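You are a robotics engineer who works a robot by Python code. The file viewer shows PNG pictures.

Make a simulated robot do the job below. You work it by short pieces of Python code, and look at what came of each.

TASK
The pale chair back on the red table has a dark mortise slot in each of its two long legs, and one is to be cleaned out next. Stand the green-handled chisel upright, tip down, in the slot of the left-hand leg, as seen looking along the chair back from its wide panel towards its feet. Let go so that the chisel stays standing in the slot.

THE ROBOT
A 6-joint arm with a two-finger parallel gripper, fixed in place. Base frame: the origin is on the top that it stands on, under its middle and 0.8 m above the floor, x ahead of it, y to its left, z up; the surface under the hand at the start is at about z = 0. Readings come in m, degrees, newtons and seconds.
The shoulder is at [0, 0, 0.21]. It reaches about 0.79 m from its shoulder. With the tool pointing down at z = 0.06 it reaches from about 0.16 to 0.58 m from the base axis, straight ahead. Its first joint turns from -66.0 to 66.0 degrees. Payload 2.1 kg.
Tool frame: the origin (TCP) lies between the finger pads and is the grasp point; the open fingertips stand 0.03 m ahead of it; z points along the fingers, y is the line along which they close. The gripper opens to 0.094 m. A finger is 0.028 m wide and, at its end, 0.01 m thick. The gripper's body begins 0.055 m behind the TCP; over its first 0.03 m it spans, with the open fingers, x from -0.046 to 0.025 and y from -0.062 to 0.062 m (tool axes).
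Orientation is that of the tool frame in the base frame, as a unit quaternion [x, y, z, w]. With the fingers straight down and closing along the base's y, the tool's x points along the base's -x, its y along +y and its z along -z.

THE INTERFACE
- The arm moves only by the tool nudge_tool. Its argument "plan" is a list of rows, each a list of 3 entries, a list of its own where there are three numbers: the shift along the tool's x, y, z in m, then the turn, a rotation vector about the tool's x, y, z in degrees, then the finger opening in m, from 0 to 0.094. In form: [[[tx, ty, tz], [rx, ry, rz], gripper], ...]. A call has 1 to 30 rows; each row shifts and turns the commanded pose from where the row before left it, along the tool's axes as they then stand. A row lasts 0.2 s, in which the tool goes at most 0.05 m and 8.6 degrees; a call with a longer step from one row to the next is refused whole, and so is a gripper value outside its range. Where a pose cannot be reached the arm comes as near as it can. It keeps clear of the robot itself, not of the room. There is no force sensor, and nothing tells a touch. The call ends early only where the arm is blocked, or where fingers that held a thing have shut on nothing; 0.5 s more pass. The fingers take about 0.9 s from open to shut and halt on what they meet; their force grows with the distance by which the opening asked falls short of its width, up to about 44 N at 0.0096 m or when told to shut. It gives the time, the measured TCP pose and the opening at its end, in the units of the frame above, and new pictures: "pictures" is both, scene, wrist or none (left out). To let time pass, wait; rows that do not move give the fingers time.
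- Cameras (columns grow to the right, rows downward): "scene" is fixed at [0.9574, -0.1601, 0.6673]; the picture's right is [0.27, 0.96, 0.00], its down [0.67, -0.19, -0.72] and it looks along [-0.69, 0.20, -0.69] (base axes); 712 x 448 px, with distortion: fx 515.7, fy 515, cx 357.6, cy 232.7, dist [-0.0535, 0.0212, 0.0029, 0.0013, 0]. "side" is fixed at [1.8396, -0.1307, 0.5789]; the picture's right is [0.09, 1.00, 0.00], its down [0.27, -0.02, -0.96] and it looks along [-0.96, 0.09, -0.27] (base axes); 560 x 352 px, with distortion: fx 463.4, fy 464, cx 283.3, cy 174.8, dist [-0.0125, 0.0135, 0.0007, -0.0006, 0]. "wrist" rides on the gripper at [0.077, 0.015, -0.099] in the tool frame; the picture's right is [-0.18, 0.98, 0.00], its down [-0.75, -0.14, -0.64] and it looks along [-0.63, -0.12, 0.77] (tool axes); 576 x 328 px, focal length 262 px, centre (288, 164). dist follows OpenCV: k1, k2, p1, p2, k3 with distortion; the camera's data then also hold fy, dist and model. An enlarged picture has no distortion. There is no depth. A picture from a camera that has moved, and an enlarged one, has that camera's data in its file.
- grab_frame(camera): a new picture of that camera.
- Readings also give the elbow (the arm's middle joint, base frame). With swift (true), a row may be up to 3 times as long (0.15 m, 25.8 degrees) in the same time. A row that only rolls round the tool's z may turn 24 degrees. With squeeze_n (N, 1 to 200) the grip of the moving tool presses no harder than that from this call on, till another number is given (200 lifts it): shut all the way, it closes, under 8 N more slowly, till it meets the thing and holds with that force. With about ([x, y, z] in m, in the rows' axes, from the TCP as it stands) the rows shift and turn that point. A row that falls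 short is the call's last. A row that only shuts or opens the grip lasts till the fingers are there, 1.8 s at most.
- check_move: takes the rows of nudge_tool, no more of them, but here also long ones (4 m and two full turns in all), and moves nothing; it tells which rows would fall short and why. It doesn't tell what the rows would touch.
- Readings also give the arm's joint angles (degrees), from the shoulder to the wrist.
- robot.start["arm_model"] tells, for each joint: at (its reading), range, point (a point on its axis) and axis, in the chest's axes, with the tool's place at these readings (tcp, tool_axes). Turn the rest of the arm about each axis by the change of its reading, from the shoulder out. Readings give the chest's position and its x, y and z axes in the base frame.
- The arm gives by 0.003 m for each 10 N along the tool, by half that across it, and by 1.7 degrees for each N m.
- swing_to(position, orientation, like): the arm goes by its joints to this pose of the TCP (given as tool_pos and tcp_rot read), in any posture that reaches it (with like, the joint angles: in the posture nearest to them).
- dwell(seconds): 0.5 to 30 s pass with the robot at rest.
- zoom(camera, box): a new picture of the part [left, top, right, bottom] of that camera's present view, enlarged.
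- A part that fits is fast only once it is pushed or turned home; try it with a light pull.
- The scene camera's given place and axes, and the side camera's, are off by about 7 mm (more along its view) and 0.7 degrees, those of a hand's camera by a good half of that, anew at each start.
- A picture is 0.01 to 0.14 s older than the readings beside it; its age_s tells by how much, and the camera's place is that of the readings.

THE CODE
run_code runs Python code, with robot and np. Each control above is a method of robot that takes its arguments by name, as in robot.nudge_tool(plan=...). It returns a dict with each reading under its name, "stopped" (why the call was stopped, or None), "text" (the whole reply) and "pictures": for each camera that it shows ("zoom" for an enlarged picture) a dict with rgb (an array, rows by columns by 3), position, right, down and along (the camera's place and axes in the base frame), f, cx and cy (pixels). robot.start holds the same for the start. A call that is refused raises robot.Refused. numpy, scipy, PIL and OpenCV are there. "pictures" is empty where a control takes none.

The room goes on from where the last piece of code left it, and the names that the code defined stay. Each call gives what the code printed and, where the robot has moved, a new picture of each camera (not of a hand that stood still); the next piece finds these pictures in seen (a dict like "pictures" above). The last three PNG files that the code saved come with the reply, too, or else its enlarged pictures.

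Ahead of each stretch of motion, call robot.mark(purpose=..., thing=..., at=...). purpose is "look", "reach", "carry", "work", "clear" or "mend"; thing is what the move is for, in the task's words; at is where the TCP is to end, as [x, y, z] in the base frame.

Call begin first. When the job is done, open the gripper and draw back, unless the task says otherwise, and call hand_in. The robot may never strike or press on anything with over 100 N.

Request:
begin()

```text
The code runs in /workdir/runs/start0.
t: 0.0
tool_pos: [0.2646, -0.076, 0.3208]
tcp_rot: [-0.001, 1.0, 0.001, 0.001]
width: 0.0939
joint angles: [16.2, -15.3, 0.0, 74.7, 0.0, 89.9, -16.2]
elbow: [-0.0633, 0.0179, 0.4501]
chest position: [-0.0001, -0.0005, 0.2099]
chest axes: [[1.0, 0.0, 0.0], [0.0, 1.0, 0.0], [0.0, 0.0, 1.0]]
at 0 s; pictures: scene, wrist, side
```

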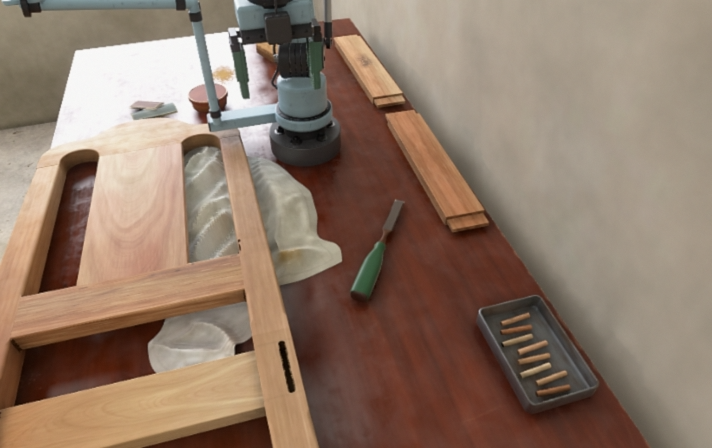

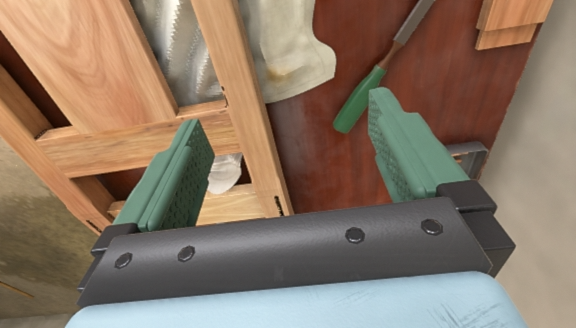

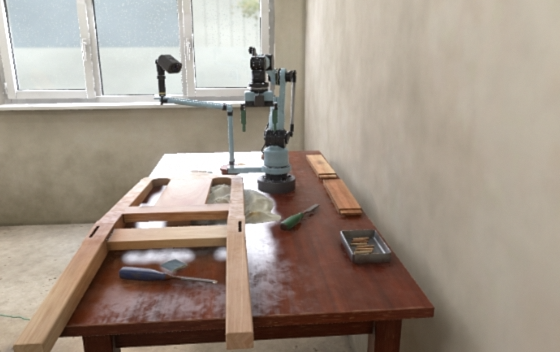

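```python
import json
print({k:v for k,v in robot.start.items() if k not in ('pictures',)})
for k,v in robot.start['pictures'].items(): print(k,{a:b for a,b in v.items() if a!='rgb'})
from PIL import Image
Z={}
def zm(name,cam,box):
    r=robot.zoom(camera=cam,box=box)
    p=r['pictures']['zoom']; Z[name]=p
    Image.fromarray(p['rgb']).save(name+'.png')
    print(name,p['rgb'].shape,{a:b for a,b in p.items() if a!='rgb'})
zm('s_chisel','scene',[310,185,450,315])
zm('s_slot','scene',[240,320,340,410])
zm('w_chisel','wrist',[310,0,460,145])
```

```text
{'stopped': None, 'text': 't: 0.0\ntool_pos: [0.2646, -0.076, 0.3208]\ntcp_rot: [-0.001, 1.0, 0.001, 0.001]\nwidth: 0.0939\njoint angles: [16.2, -15.3, 0.0, 74.7, 0.0, 89.9, -16.2]\nelbow: [-0.0633, 0.0179, 0.4501]\nchest position: [-0.0001, -0.0005, 0.2099]\nchest axes: [[1.0, 0.0, 0.0], [0.0, 1.0, 0.0], [0.0, 0.0, 1.0]]', 't': 0.0, 'tool_pos': [0.2646, -0.076, 0.3208], 'tcp_rot': [-0.001, 1.0, 0.001, 0.001], 'width': 0.0939, 'joint angles': [16.2, -15.3, 0.0, 74.7, 0.0, 89.9, -16.2], 'elbow': [-0.0633, 0.0179, 0.4501], 'chest position': [-0.0001, -0.0005, 0.2099], 'chest axes': [[1.0, 0.0, 0.0], [0.0, 1.0, 0.0], [0.0, 0.0, 1.0]], 'arm_model': {'at': [16.17, -15.35, 0.0, 74.68, -0.01, 89.91, -16.16], 'range': [[-64.0, 64.0], [-52.0, 84.0], [0.0, 0.0], [28.0, 167.0], [-164.0, 164.0], [-115.0, 115.0], [-172.0, 172.0]], 'point': [[0.0, 0.0, -0.11], [0.0, 0.0, 0.0], [-0.0191, 0.0055, 0.0723], [-0.0636, 0.0184, 0.2411], [0.168, -0.0487, 0.3071], [0.2641, -0.0766, 0.3071], [0.2642, -0.0766, 0.2461]], 'axis': [[0.0, 0.0, -1.0], [0.0, 0.0, 0.0], [0.0, 0.0, 0.0], [0.0, 0.0, 0.0], [0.9605, -0.2785, 0.0], [0.2785, 0.9604, -0.0001], [0.0014, -0.0005, -1.0]], 'slides': [False, False, False, False, False, False, False], 'tcp': [0.2643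, -0.0767, 0.1111], 'tool_axes': [[-1.0, 0.0002, -0.0014], [0.0002, 1.0, -0.0005], [0.0014, -0.0005, -1.0]]}}
scene {'position': array([ 0.9574, -0.1601,  0.6673]), 'right': array([0.2716, 0.9624, 0.    ]), 'down': array([ 0.6677, -0.1884, -0.7202]), 'along': array([-0.6932,  0.1956, -0.6937]), 'f': 515.7, 'cx': 357.6, 'cy': 232.7, 'fy': 515.0, 'dist': array([-0.0535,  0.0212,  0.0029,  0.0013,  0.    ]), 'model': 'radial', 'age_s': 0.053}
wrist {'position': array([ 0.1874, -0.0625,  0.4198]), 'right': array([ 0.1859,  0.9826, -0.0015]), 'down': array([ 0.7521, -0.1414,  0.6438]), 'along': array([ 0.6323, -0.1207, -0.7652]), 'f': 261.5, 'cx': 288.0, 'cy': 164.0, 'age_s': 0.037}
side {'position': array([ 1.8396, -0.1307,  0.5789]), 'right': array([0.0899, 0.996 , 0.    ]), 'down': array([ 0.2731, -0.0246, -0.9617]), 'along': array([-0.9578,  0.0864, -0.2742]), 'f': 463.4, 'cx': 283.3, 'cy': 174.8, 'fy': 464.0, 'dist': array([-0.0125,  0.0135,  0.0007, -0.0006,  0.    ]), 'model': 'radial', 'age_s': 0.028}
s_chisel (449, 712, 3) {'position': array([ 0.9574, -0.1601,  0.6673]), 'right': array([0.2716, 0.9624, 0.    ]), 'down': array([ 0.6677, -0.1884, -0.7202]), 'along': array([-0.6932,  0.1956, -0.6937]), 'f': 1776.6, 'cx': 278.6, 'cy': 164.9, 'age_s': 0.053}
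s_slot (449, 712, 3) {'position': array([ 0.9574, -0.1601,  0.6673]), 'right': array([0.2716, 0.9624, 0.    ]), 'down': array([ 0.6677, -0.1884, -0.7202]), 'along': array([-0.6932,  0.1956, -0.6937]), 'f': 2541.0, 'cx': 691.6, 'cy': -431.1, 'age_s': 0.053}
w_chisel (328, 576, 3) {'position': array([ 0.1874, -0.0625,  0.4198]), 'right': array([ 0.1859,  0.9826, -0.0015]), 'down': array([ 0.7521, -0.1414,  0.6438]), 'along': array([ 0.6323, -0.1207, -0.7652]), 'f': 591.6, 'cx': 68.6, 'cy': 371.0, 'age_s': 0.037}
at 0 s; pictures: s_chisel.png, s_slot.png, w_chisel.png
```

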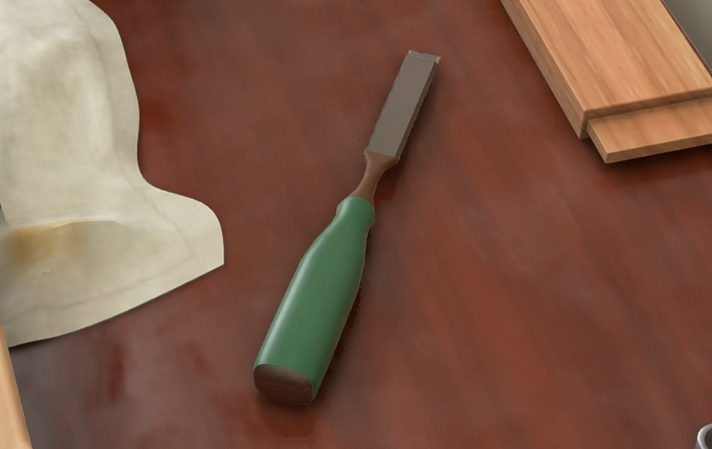

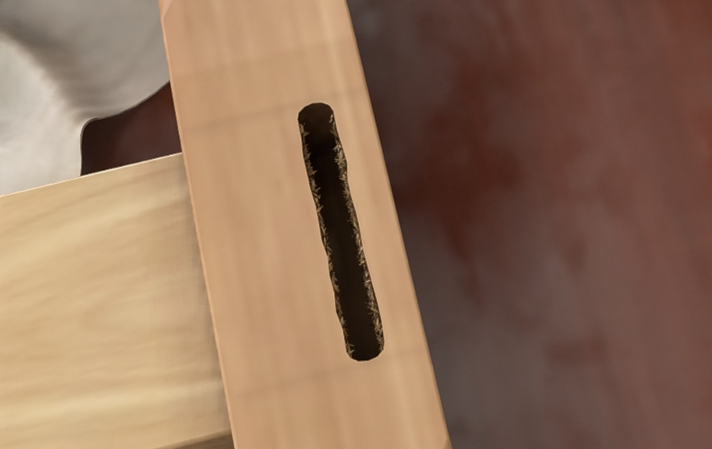

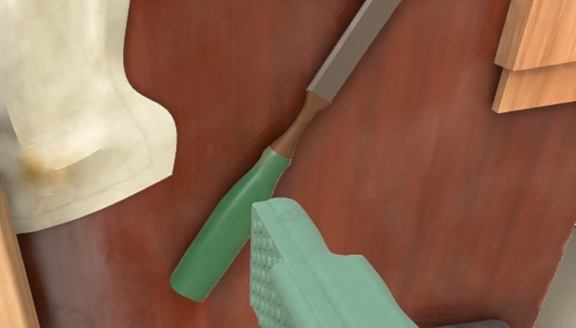

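```python
zm('d_chisel','side',[260,185,340,245])
zm('d_slot','side',[200,195,290,255])
zm('w_slot','wrist',[230,170,330,230])
```

```text
d_chisel (350, 560, 3) {'position': array([ 1.8396, -0.1307,  0.5789]), 'right': array([0.0899, 0.996 , 0.    ]), 'down': array([ 0.2731, -0.0246, -0.9617]), 'along': array([-0.9578,  0.0864, -0.2742]), 'f': 2704.4, 'cx': 182.5, 'cy': -59.4, 'age_s': 0.028}
d_slot (350, 560, 3) {'position': array([ 1.8396, -0.1307,  0.5789]), 'right': array([0.0899, 0.996 , 0.    ]), 'down': array([ 0.2731, -0.0246, -0.9617]), 'along': array([-0.9578,  0.0864, -0.2742]), 'f': 2704.4, 'cx': 503.3, 'cy': -117.8, 'age_s': 0.028}
w_slot (328, 576, 3) {'position': array([ 0.1874, -0.0625,  0.4198]), 'right': array([ 0.1859,  0.9826, -0.0015]), 'down': array([ 0.7521, -0.1414,  0.6438]), 'along': array([ 0.6323, -0.1207, -0.7652]), 'f': 1429.7, 'cx': 331.7, 'cy': -32.8, 'age_s': 0.037}
at 0 s; pictures: d_chisel.png, d_slot.png, w_slot.png
```

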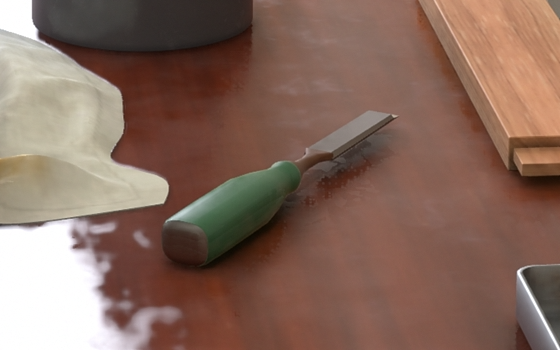

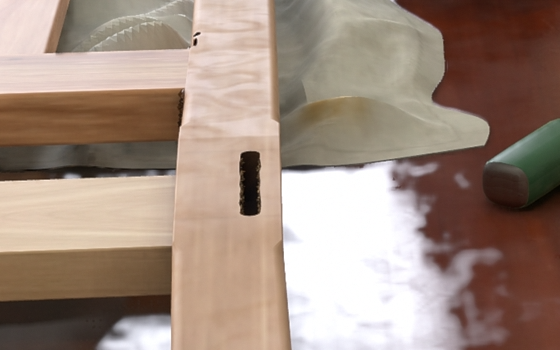

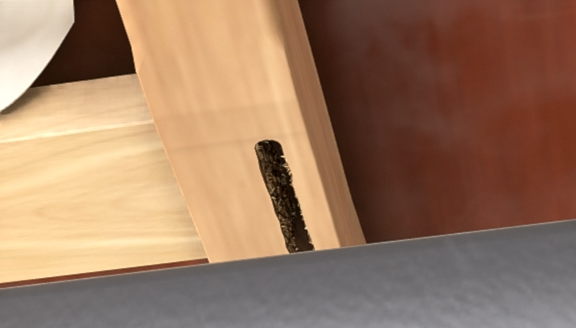

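```python
zm('d_all','side',[0,140,300,352])
zm('d_rob','side',[140,35,340,200])
zm('s_rob','scene',[150,0,400,180])
```

```text
d_all (350, 560, 3) {'position': array([ 1.8396, -0.1307,  0.5789]), 'right': array([0.0899, 0.996 , 0.    ]), 'down': array([ 0.2731, -0.0246, -0.9617]), 'along': array([-0.9578,  0.0864, -0.2742]), 'f': 765.0, 'cx': 472.1, 'cy': 57.6, 'age_s': 0.028}
d_rob (350, 560, 3) {'position': array([ 1.8396, -0.1307,  0.5789]), 'right': array([0.0899, 0.996 , 0.    ]), 'down': array([ 0.2731, -0.0246, -0.9617]), 'along': array([-0.9578,  0.0864, -0.2742]), 'f': 982.2, 'cx': 371.8, 'cy': 296.5, 'age_s': 0.028}
s_rob (449, 712, 3) {'position': array([ 0.9574, -0.1601,  0.6673]), 'right': array([0.2716, 0.9624, 0.    ]), 'down': array([ 0.6677, -0.1884, -0.7202]), 'along': array([-0.6932,  0.1956, -0.6937]), 'f': 1246.2, 'cx': 560.8, 'cy': 576.6, 'age_s': 0.053}
at 0 s; pictures: d_all.png, d_rob.png, s_rob.png
```

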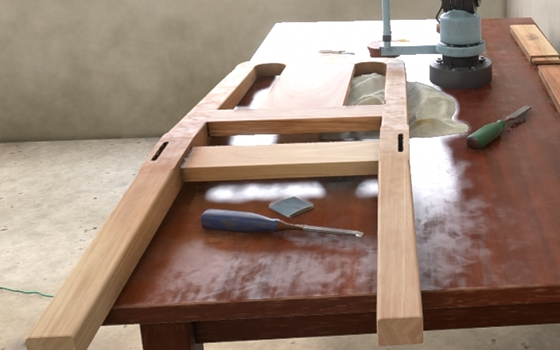

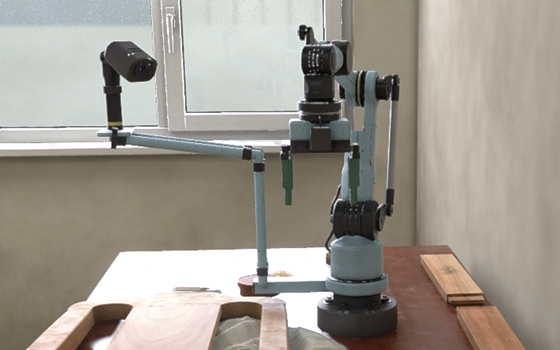

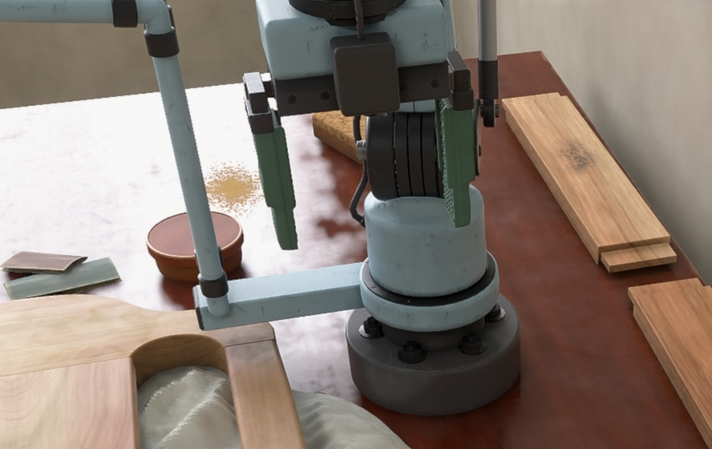

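```python
from scipy.spatial.transform import Rotation as R
import cv2
np.set_printoptions(precision=4,suppress=True)
def ray(p,u,v):
    if 'dist' in p:
        K=np.array([[p['f'],0,p['cx']],[0,p.get('fy',p['f']),p['cy']],[0,0,1]])
        x,y=cv2.undistortPoints(np.array([[[u,v]]],float),K,np.array(p['dist']))[0,0]
    else:
        x,y=(u-p['cx'])/p['f'],(v-p['cy'])/p['f']
    d=x*np.array(p['right'])+y*np.array(p['down'])+np.array(p['along'])
    return np.array(p['position'],float),d/np.linalg.norm(d)
def onz(p,u,v,z):
    o,d=ray(p,u,v); return o+d*(z-o[2])/d[2]
def tri(*obs):
    A=np.zeros((3,3));b=np.zeros(3);rs=[ray(*o) for o in obs]
    for o,d in rs:
        M=np.eye(3)-np.outer(d,d);A+=M;b+=M@o
    x=np.linalg.solve(A,b)
    return x,[round(float(np.linalg.norm(np.cross(x-o,d))),4) for o,d in rs]
def proj(p,X):
    d=np.array(X)-p['position'];z=d@p['along'];x=d@p['right']/z;y=d@p['down']/z
    if 'dist' in p:
        k1,k2,p1,p2,k3=p['dist'];r2=x*x+y*y;s=1+k1*r2+k2*r2*r2
        x,y=x*s+2*p1*x*y+p2*(r2+2*x*x),y*s+p1*(r2+2*y*y)+2*p2*x*y
    return np.array([p['cx']+p['f']*x,p['cy']+p.get('fy',p['f'])*y])
print('slot near end',tri((Z['s_slot'],315,103),(Z['d_slot'],250,151),(Z['w_slot'],266,140)))
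print('slot near end s,w',tri((Z['s_slot'],315,103),(Z['w_slot'],266,140)))
print('slot near end s,d',tri((Z['s_slot'],315,103),(Z['d_slot'],250,151)))
print('slot far end',tri((Z['s_slot'],367,360),(Z['d_slot'],250,215)))
print('tip',tri((Z['s_chisel'],425,54),(Z['d_chisel'],383,113)))
print('shoulder',tri((Z['s_chisel'],381,156),(Z['d_chisel'],319,153),(Z['w_chisel'],319,97)))
print('ferrule',tri((Z['s_chisel'],357,203),(Z['d_chisel'],292,171),(Z['w_chisel'],279,155)))
print('butt',tri((Z['s_chisel'],283,385),(Z['d_chisel'],184,243),(Z['w_chisel'],186,292)))
for z in (0,0.013,0.02):
    print(z,'butt',onz(Z['s_chisel'],283,385,z),'tip',onz(Z['s_chisel'],425,54,z), onz(Z['s_chisel'],410,51,z),onz(Z['s_chisel'],441,57,z))
# table points
print('cloth corner',tri((Z['s_chisel'],224,264),(Z['d_chisel'],164,203),(Z['w_chisel'],173,174)))
print('tenon corner',tri((Z['s_chisel'],607,155),(Z['d_chisel'],522,164),(Z['w_chisel'],499,112)))
```

```text
slot near end (array([ 0.5443, -0.1495,  0.0734]), [0.0033, 0.0073, 0.0052])
slot near end s,w (array([ 0.5432, -0.1522,  0.0776]), [0.0014, 0.0014])
slot near end s,d (array([ 0.5344, -0.1471,  0.0648]), [0.0035, 0.0035])
slot far end (array([ 0.6151, -0.1473,  0.0634]), [0.0036, 0.0036])
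tip (array([ 0.2166,  0.1415, -0.0057]), [0.0039, 0.0039])
shoulder (array([0.3228, 0.0801, 0.0142]), [0.0077, 0.0093, 0.0058])
ferrule (array([0.3553, 0.0572, 0.0162]), [0.0085, 0.0115, 0.0073])
butt (array([ 0.4556, -0.0128,  0.014 ]), [0.006, 0.0089, 0.0059])
0 butt [ 0.4377 -0.0112  0.    ] tip [0.2245 0.1348 0.    ] [0.2196 0.1273 0.    ] [0.2296 0.1428 0.    ]
0.013 butt [ 0.4478 -0.0141  0.013 ] tip [0.2388 0.129  0.013 ] [0.234  0.1217 0.013 ] [0.2437 0.1369 0.013 ]
0.02 butt [ 0.4532 -0.0157  0.02  ] tip [0.2465 0.1259 0.02  ] [0.2417 0.1187 0.02  ] [0.2514 0.1337 0.02  ]
cloth corner (array([ 0.362, -0.016,  0.001]), [0.0068, 0.0088, 0.0046])
tenon corner (array([0.3543, 0.1968, 0.0138]), [0.0083, 0.0092, 0.0057])
at 0 s; pictures: none, as the robot has not moved
```

```python
def zavg(name,cam,box,n=6,gamma=1,scale=1,save=True):
    ims=[]
    for i in range(n):
        p=robot.zoom(camera=cam,box=box)['pictures']['zoom'];ims.append(p['rgb'].astype(float))
    p=dict(p);im=np.mean(ims,0)
    if scale!=1:
        im=cv2.resize(im,None,fx=scale,fy=scale,interpolation=cv2.INTER_CUBIC).clip(0,255)
        p['f']*=scale;p['cx']=(p['cx']+.5)*scale-.5;p['cy']=(p['cy']+.5)*scale-.5
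    p['rgb']=im;Z[name]=p
    if save: Image.fromarray((255*(im/255)**gamma).astype(np.uint8)).save(name+'.png')
    print(name,im.shape,p['f'],p['cx'],p['cy'])
    return p
zavg('s_slot2','scene',[255,332,320,402],gamma=0.45,scale=2)
zavg('w_slot2','wrist',[255,185,305,225],gamma=0.5,scale=2)
zavg('d_slot2','side',[220,205,270,245],gamma=0.5,scale=2)
```

```text
s_slot2 (898, 1424, 3) 6535.0 1605.3 -1260.3
w_slot2 (656, 1152, 3) 4289.2 707.7 -343.9
d_slot2 (700, 1120, 3) 8113.0 1231.1 -527.5
at 0 s; pictures: s_slot2.png, w_slot2.png, d_slot2.png
```

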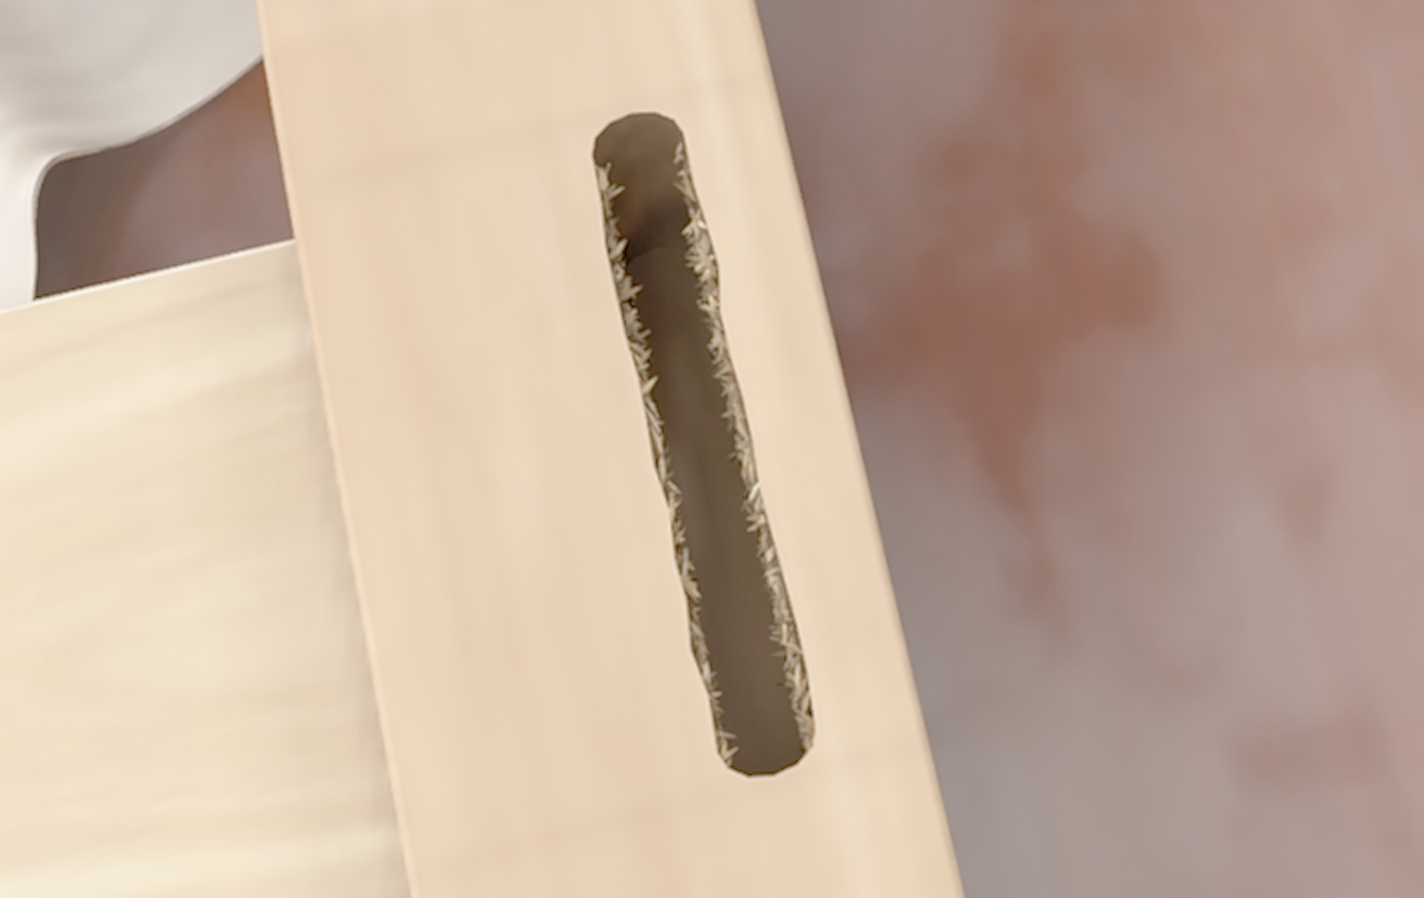

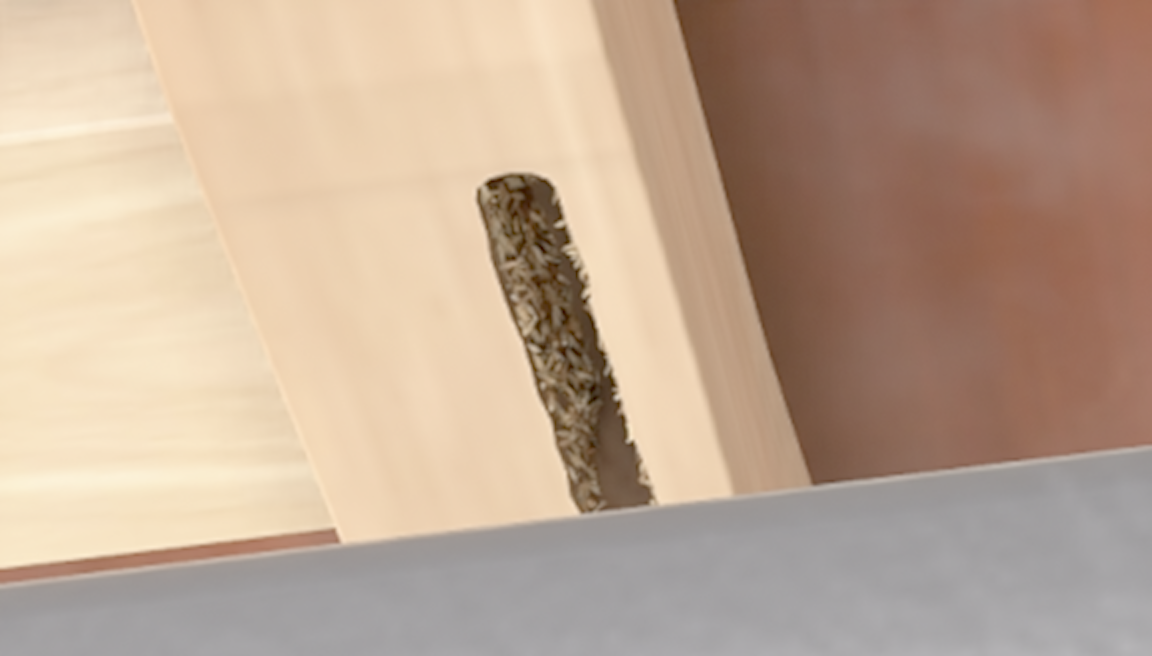

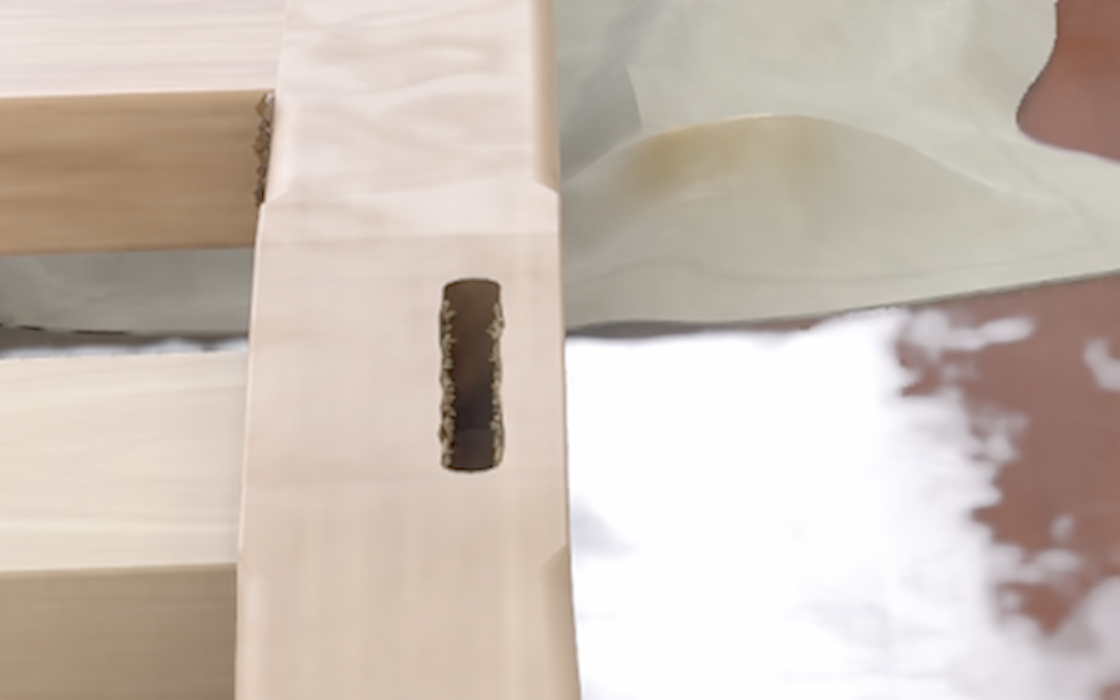

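```python
zavg('s_blade','scene',[365,190,420,255],gamma=0.6,scale=2,n=3)
zavg('d_blade','side',[275,198,325,235],gamma=0.6,scale=2,n=3)
zavg('w_blade','wrist',[370,0,450,75],gamma=0.6,scale=2,n=3)
```

```text
s_blade (898, 1424, 3) 7101.4 231.5 590.5
d_blade (700, 1120, 3) 8772.8 244.1 -438.1
w_blade (656, 1152, 3) 2287.6 -490.5 1434.9
at 0 s; pictures: s_blade.png, d_blade.png, w_blade.png
```

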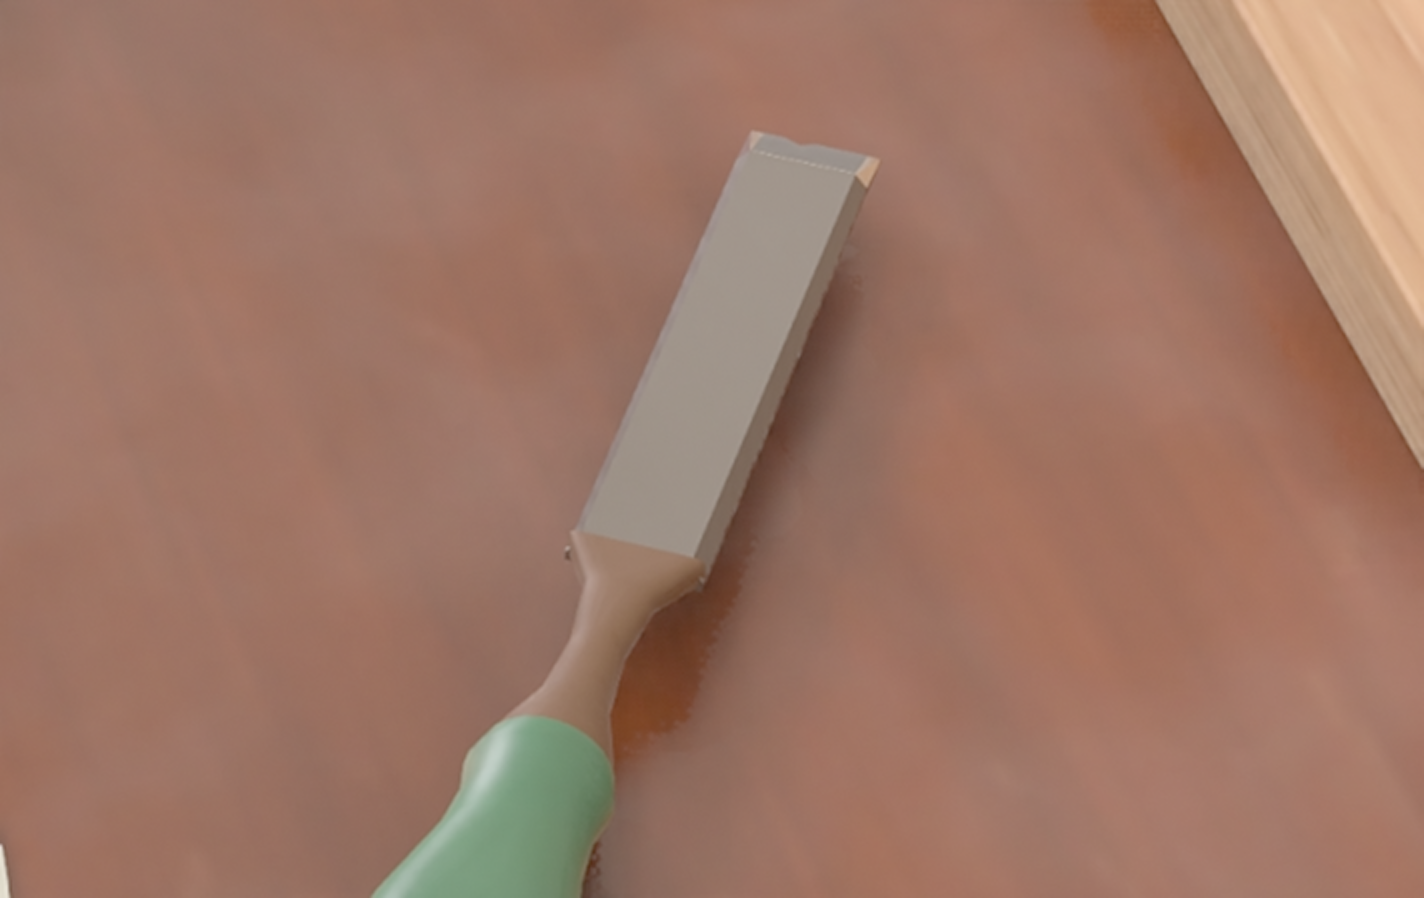

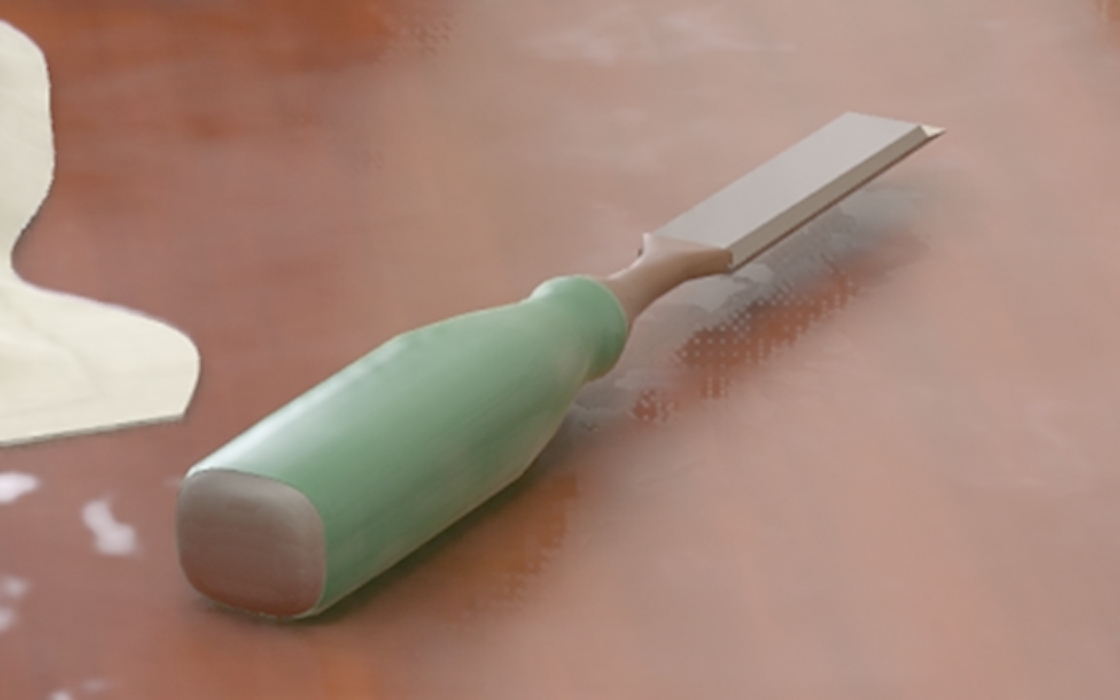

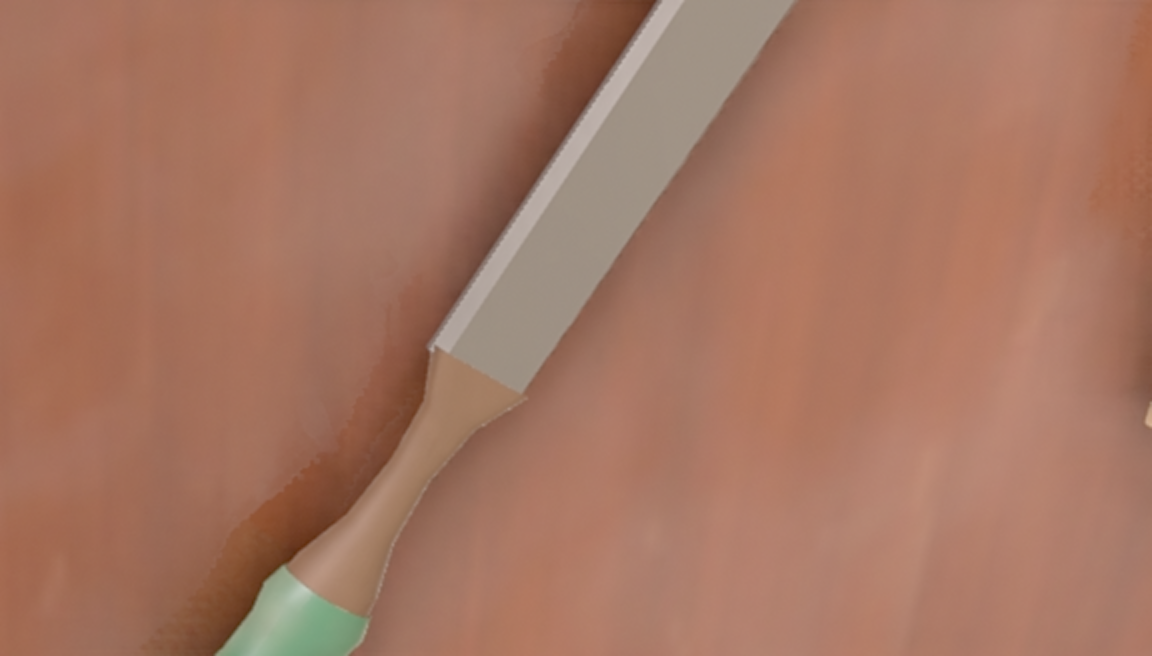

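```python
zavg('s_fing','scene',[215,20,340,105],gamma=0.7,scale=2,n=3)
zavg('d_fing','side',[230,85,290,138],gamma=0.7,scale=2,n=3)
zavg('w_fing','wrist',[130,70,440,230],gamma=0.9,scale=2,n=3)
```

```text
s_fing (898, 1424, 3) 5257.6 1542.1 2209.5
d_fing (700, 1120, 3) 6112.8 867.3 1184.9
w_fing (656, 1152, 3) 971.8 587.7 380.5
at 0 s; pictures: s_fing.png, d_fing.png, w_fing.png
```

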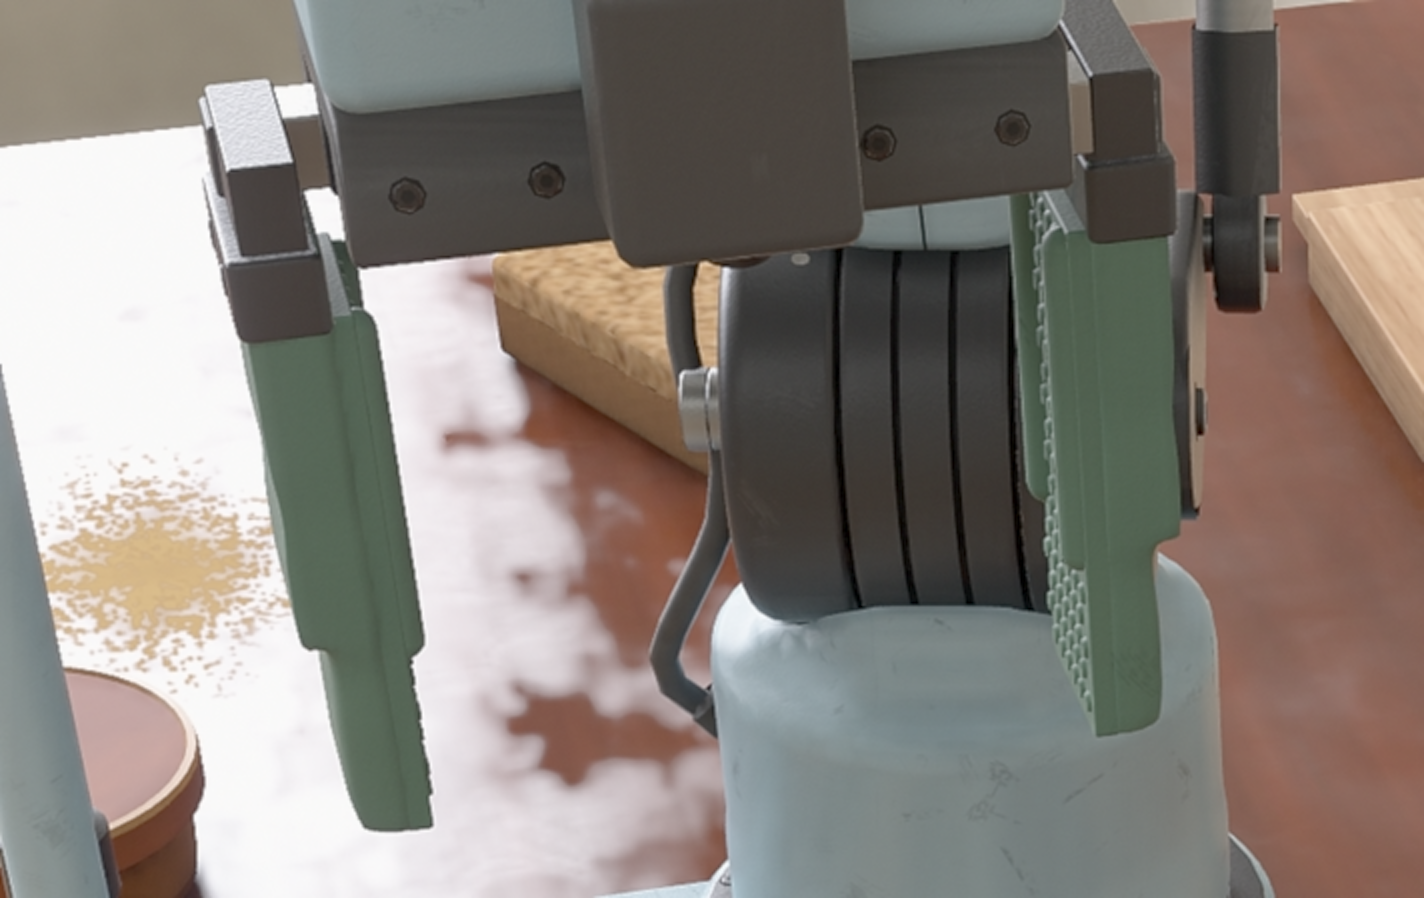

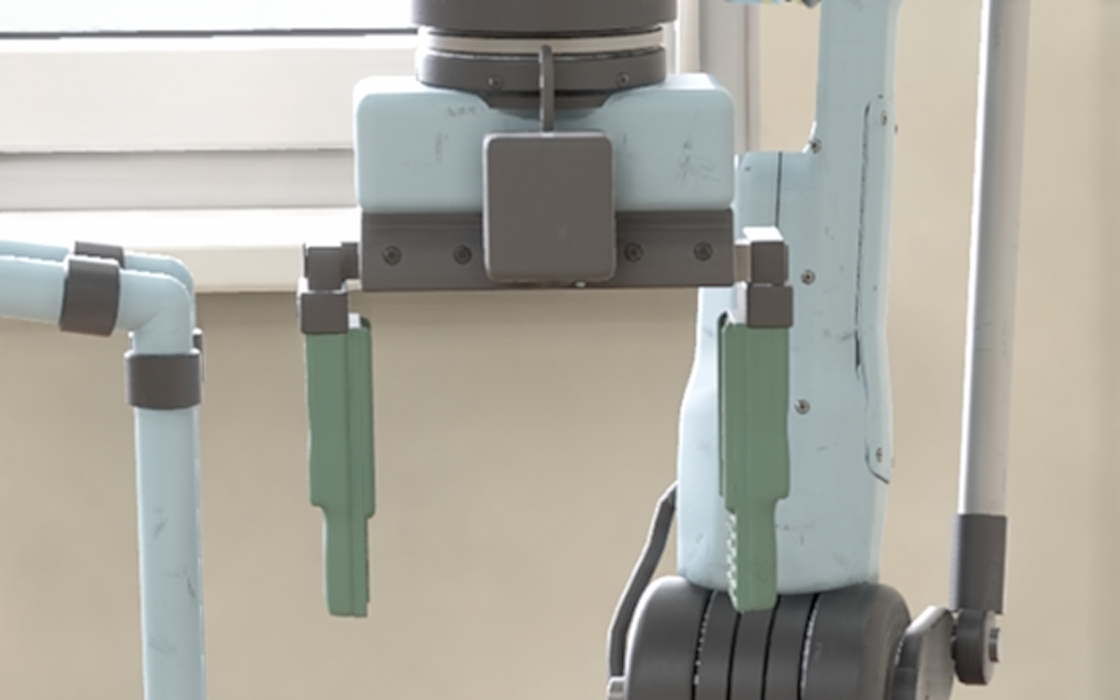

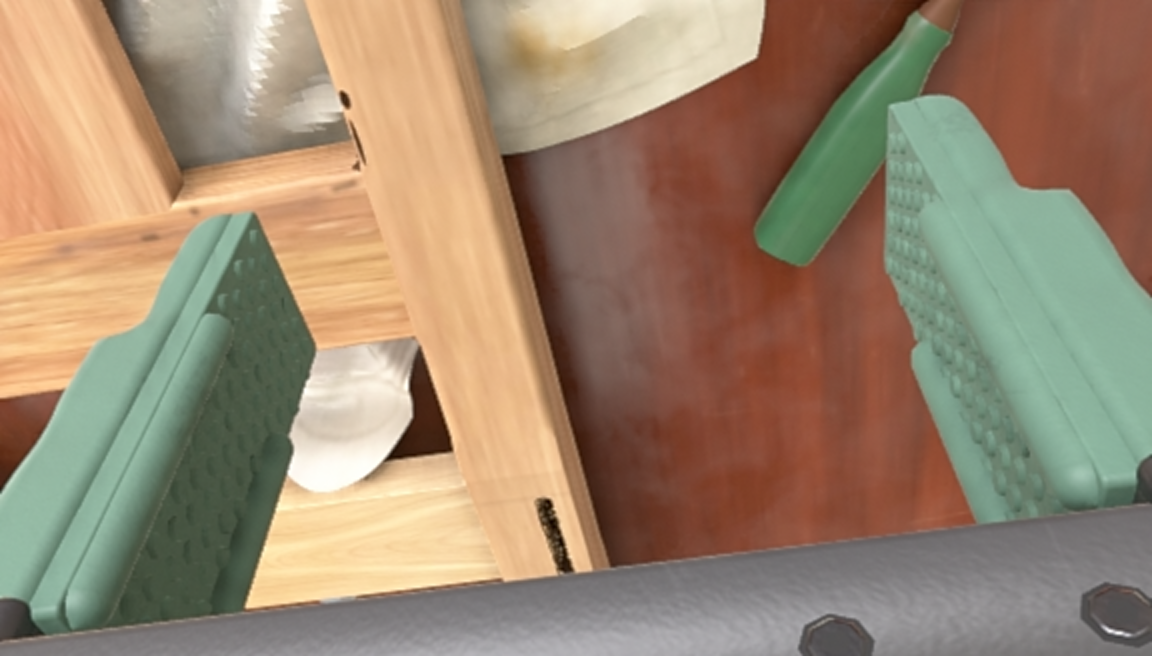

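```python
zavg('s_ten','scene',[425,185,505,245],gamma=0.8,scale=1.5,n=2)
zavg('d_ten','side',[322,195,402,270],gamma=0.8,scale=2,n=2)
zavg('w_ten','wrist',[455,0,565,65],gamma=0.9,scale=2,n=2)
```

```text
s_ten (674, 1068, 3) 5755.799999999999 -667.8499999999999 536.8
d_ten (700, 1120, 3) 4324.6 -175.1 -187.7
w_ten (656, 1152, 3) 2639.4 -1663.9 1655.7
at 0 s; pictures: s_ten.png, d_ten.png, w_ten.png
```

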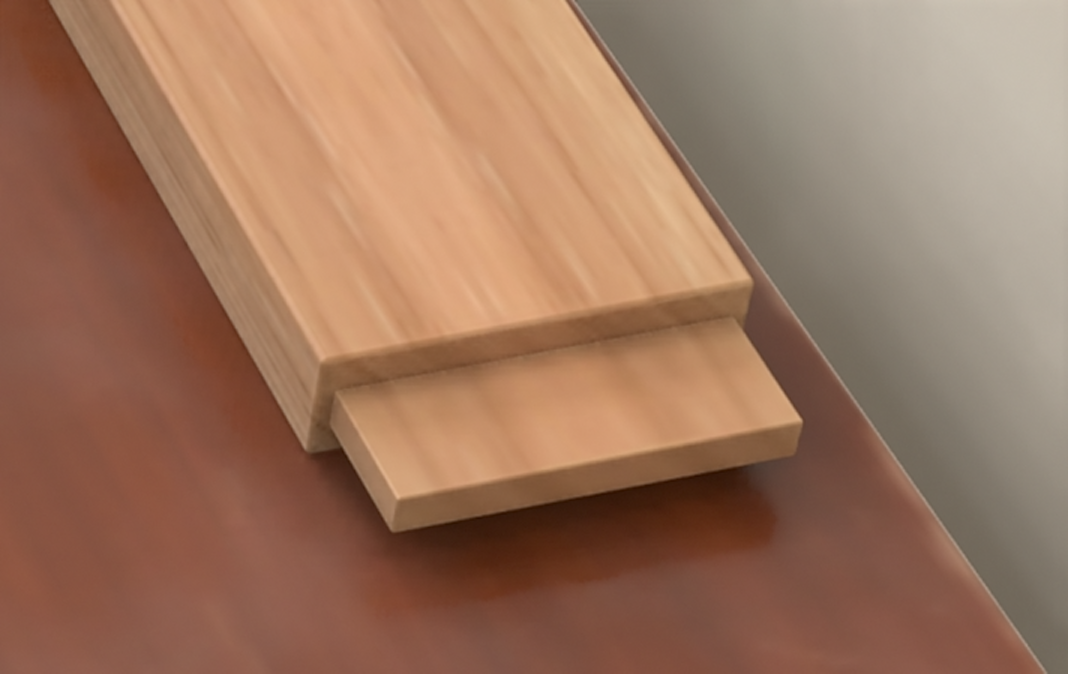

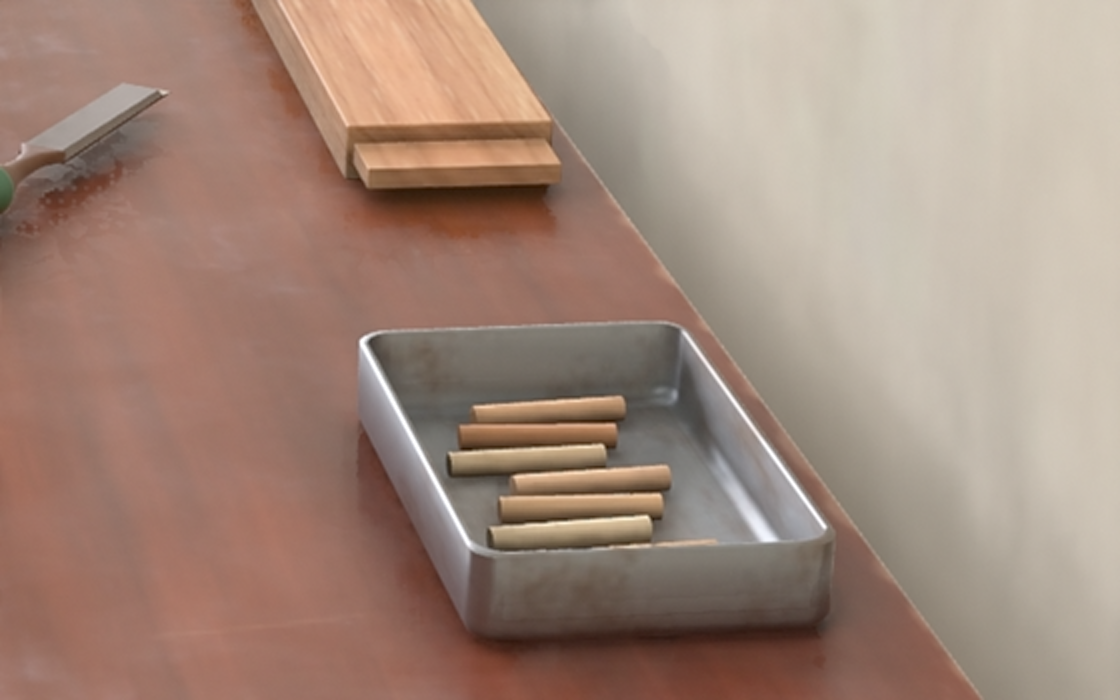

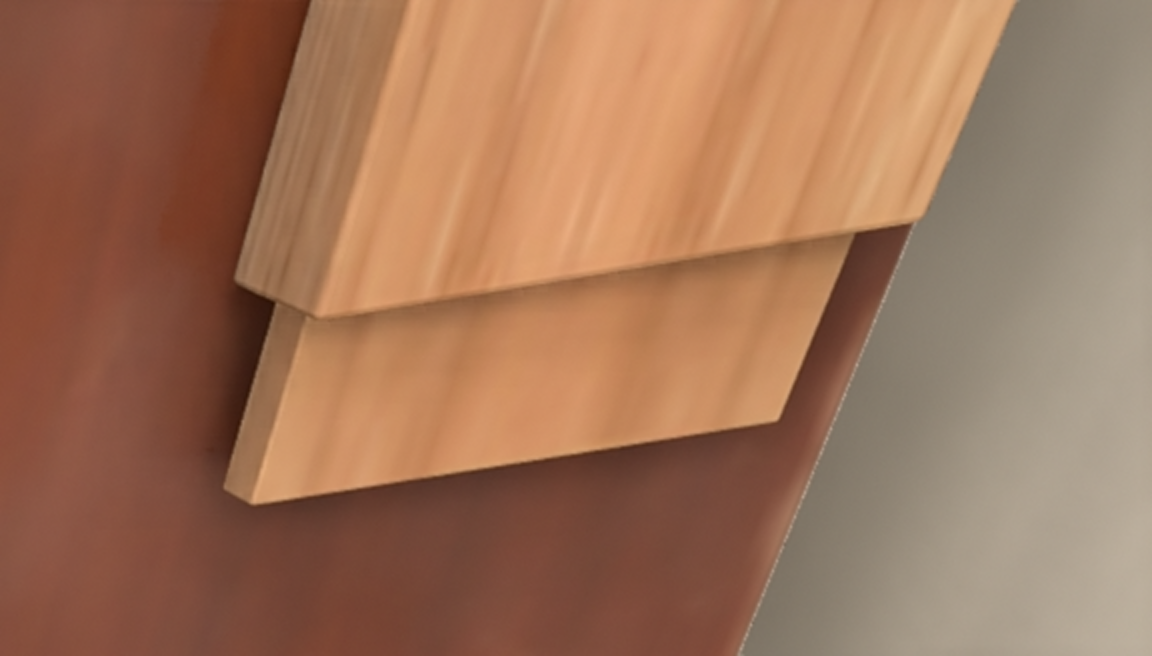

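```python
zavg('s_rail','scene',[0,225,270,395],gamma=0.9,scale=2,n=2)
zavg('d_rail','side',[80,170,260,260],gamma=1,scale=2.5,n=2)
zavg('w_rail','wrist',[20,70,290,240],gamma=0.9,scale=2.5,n=2)
```

```text
s_rail (898, 1424, 3) 2629.4 1872.1 49.1
d_rail (875, 1400, 3) 3600.75 1581.75 126.0
w_rail (820, 1440, 3) 1261.5 1362.25 454.25
at 0 s; pictures: s_rail.png, d_rail.png, w_rail.png
```

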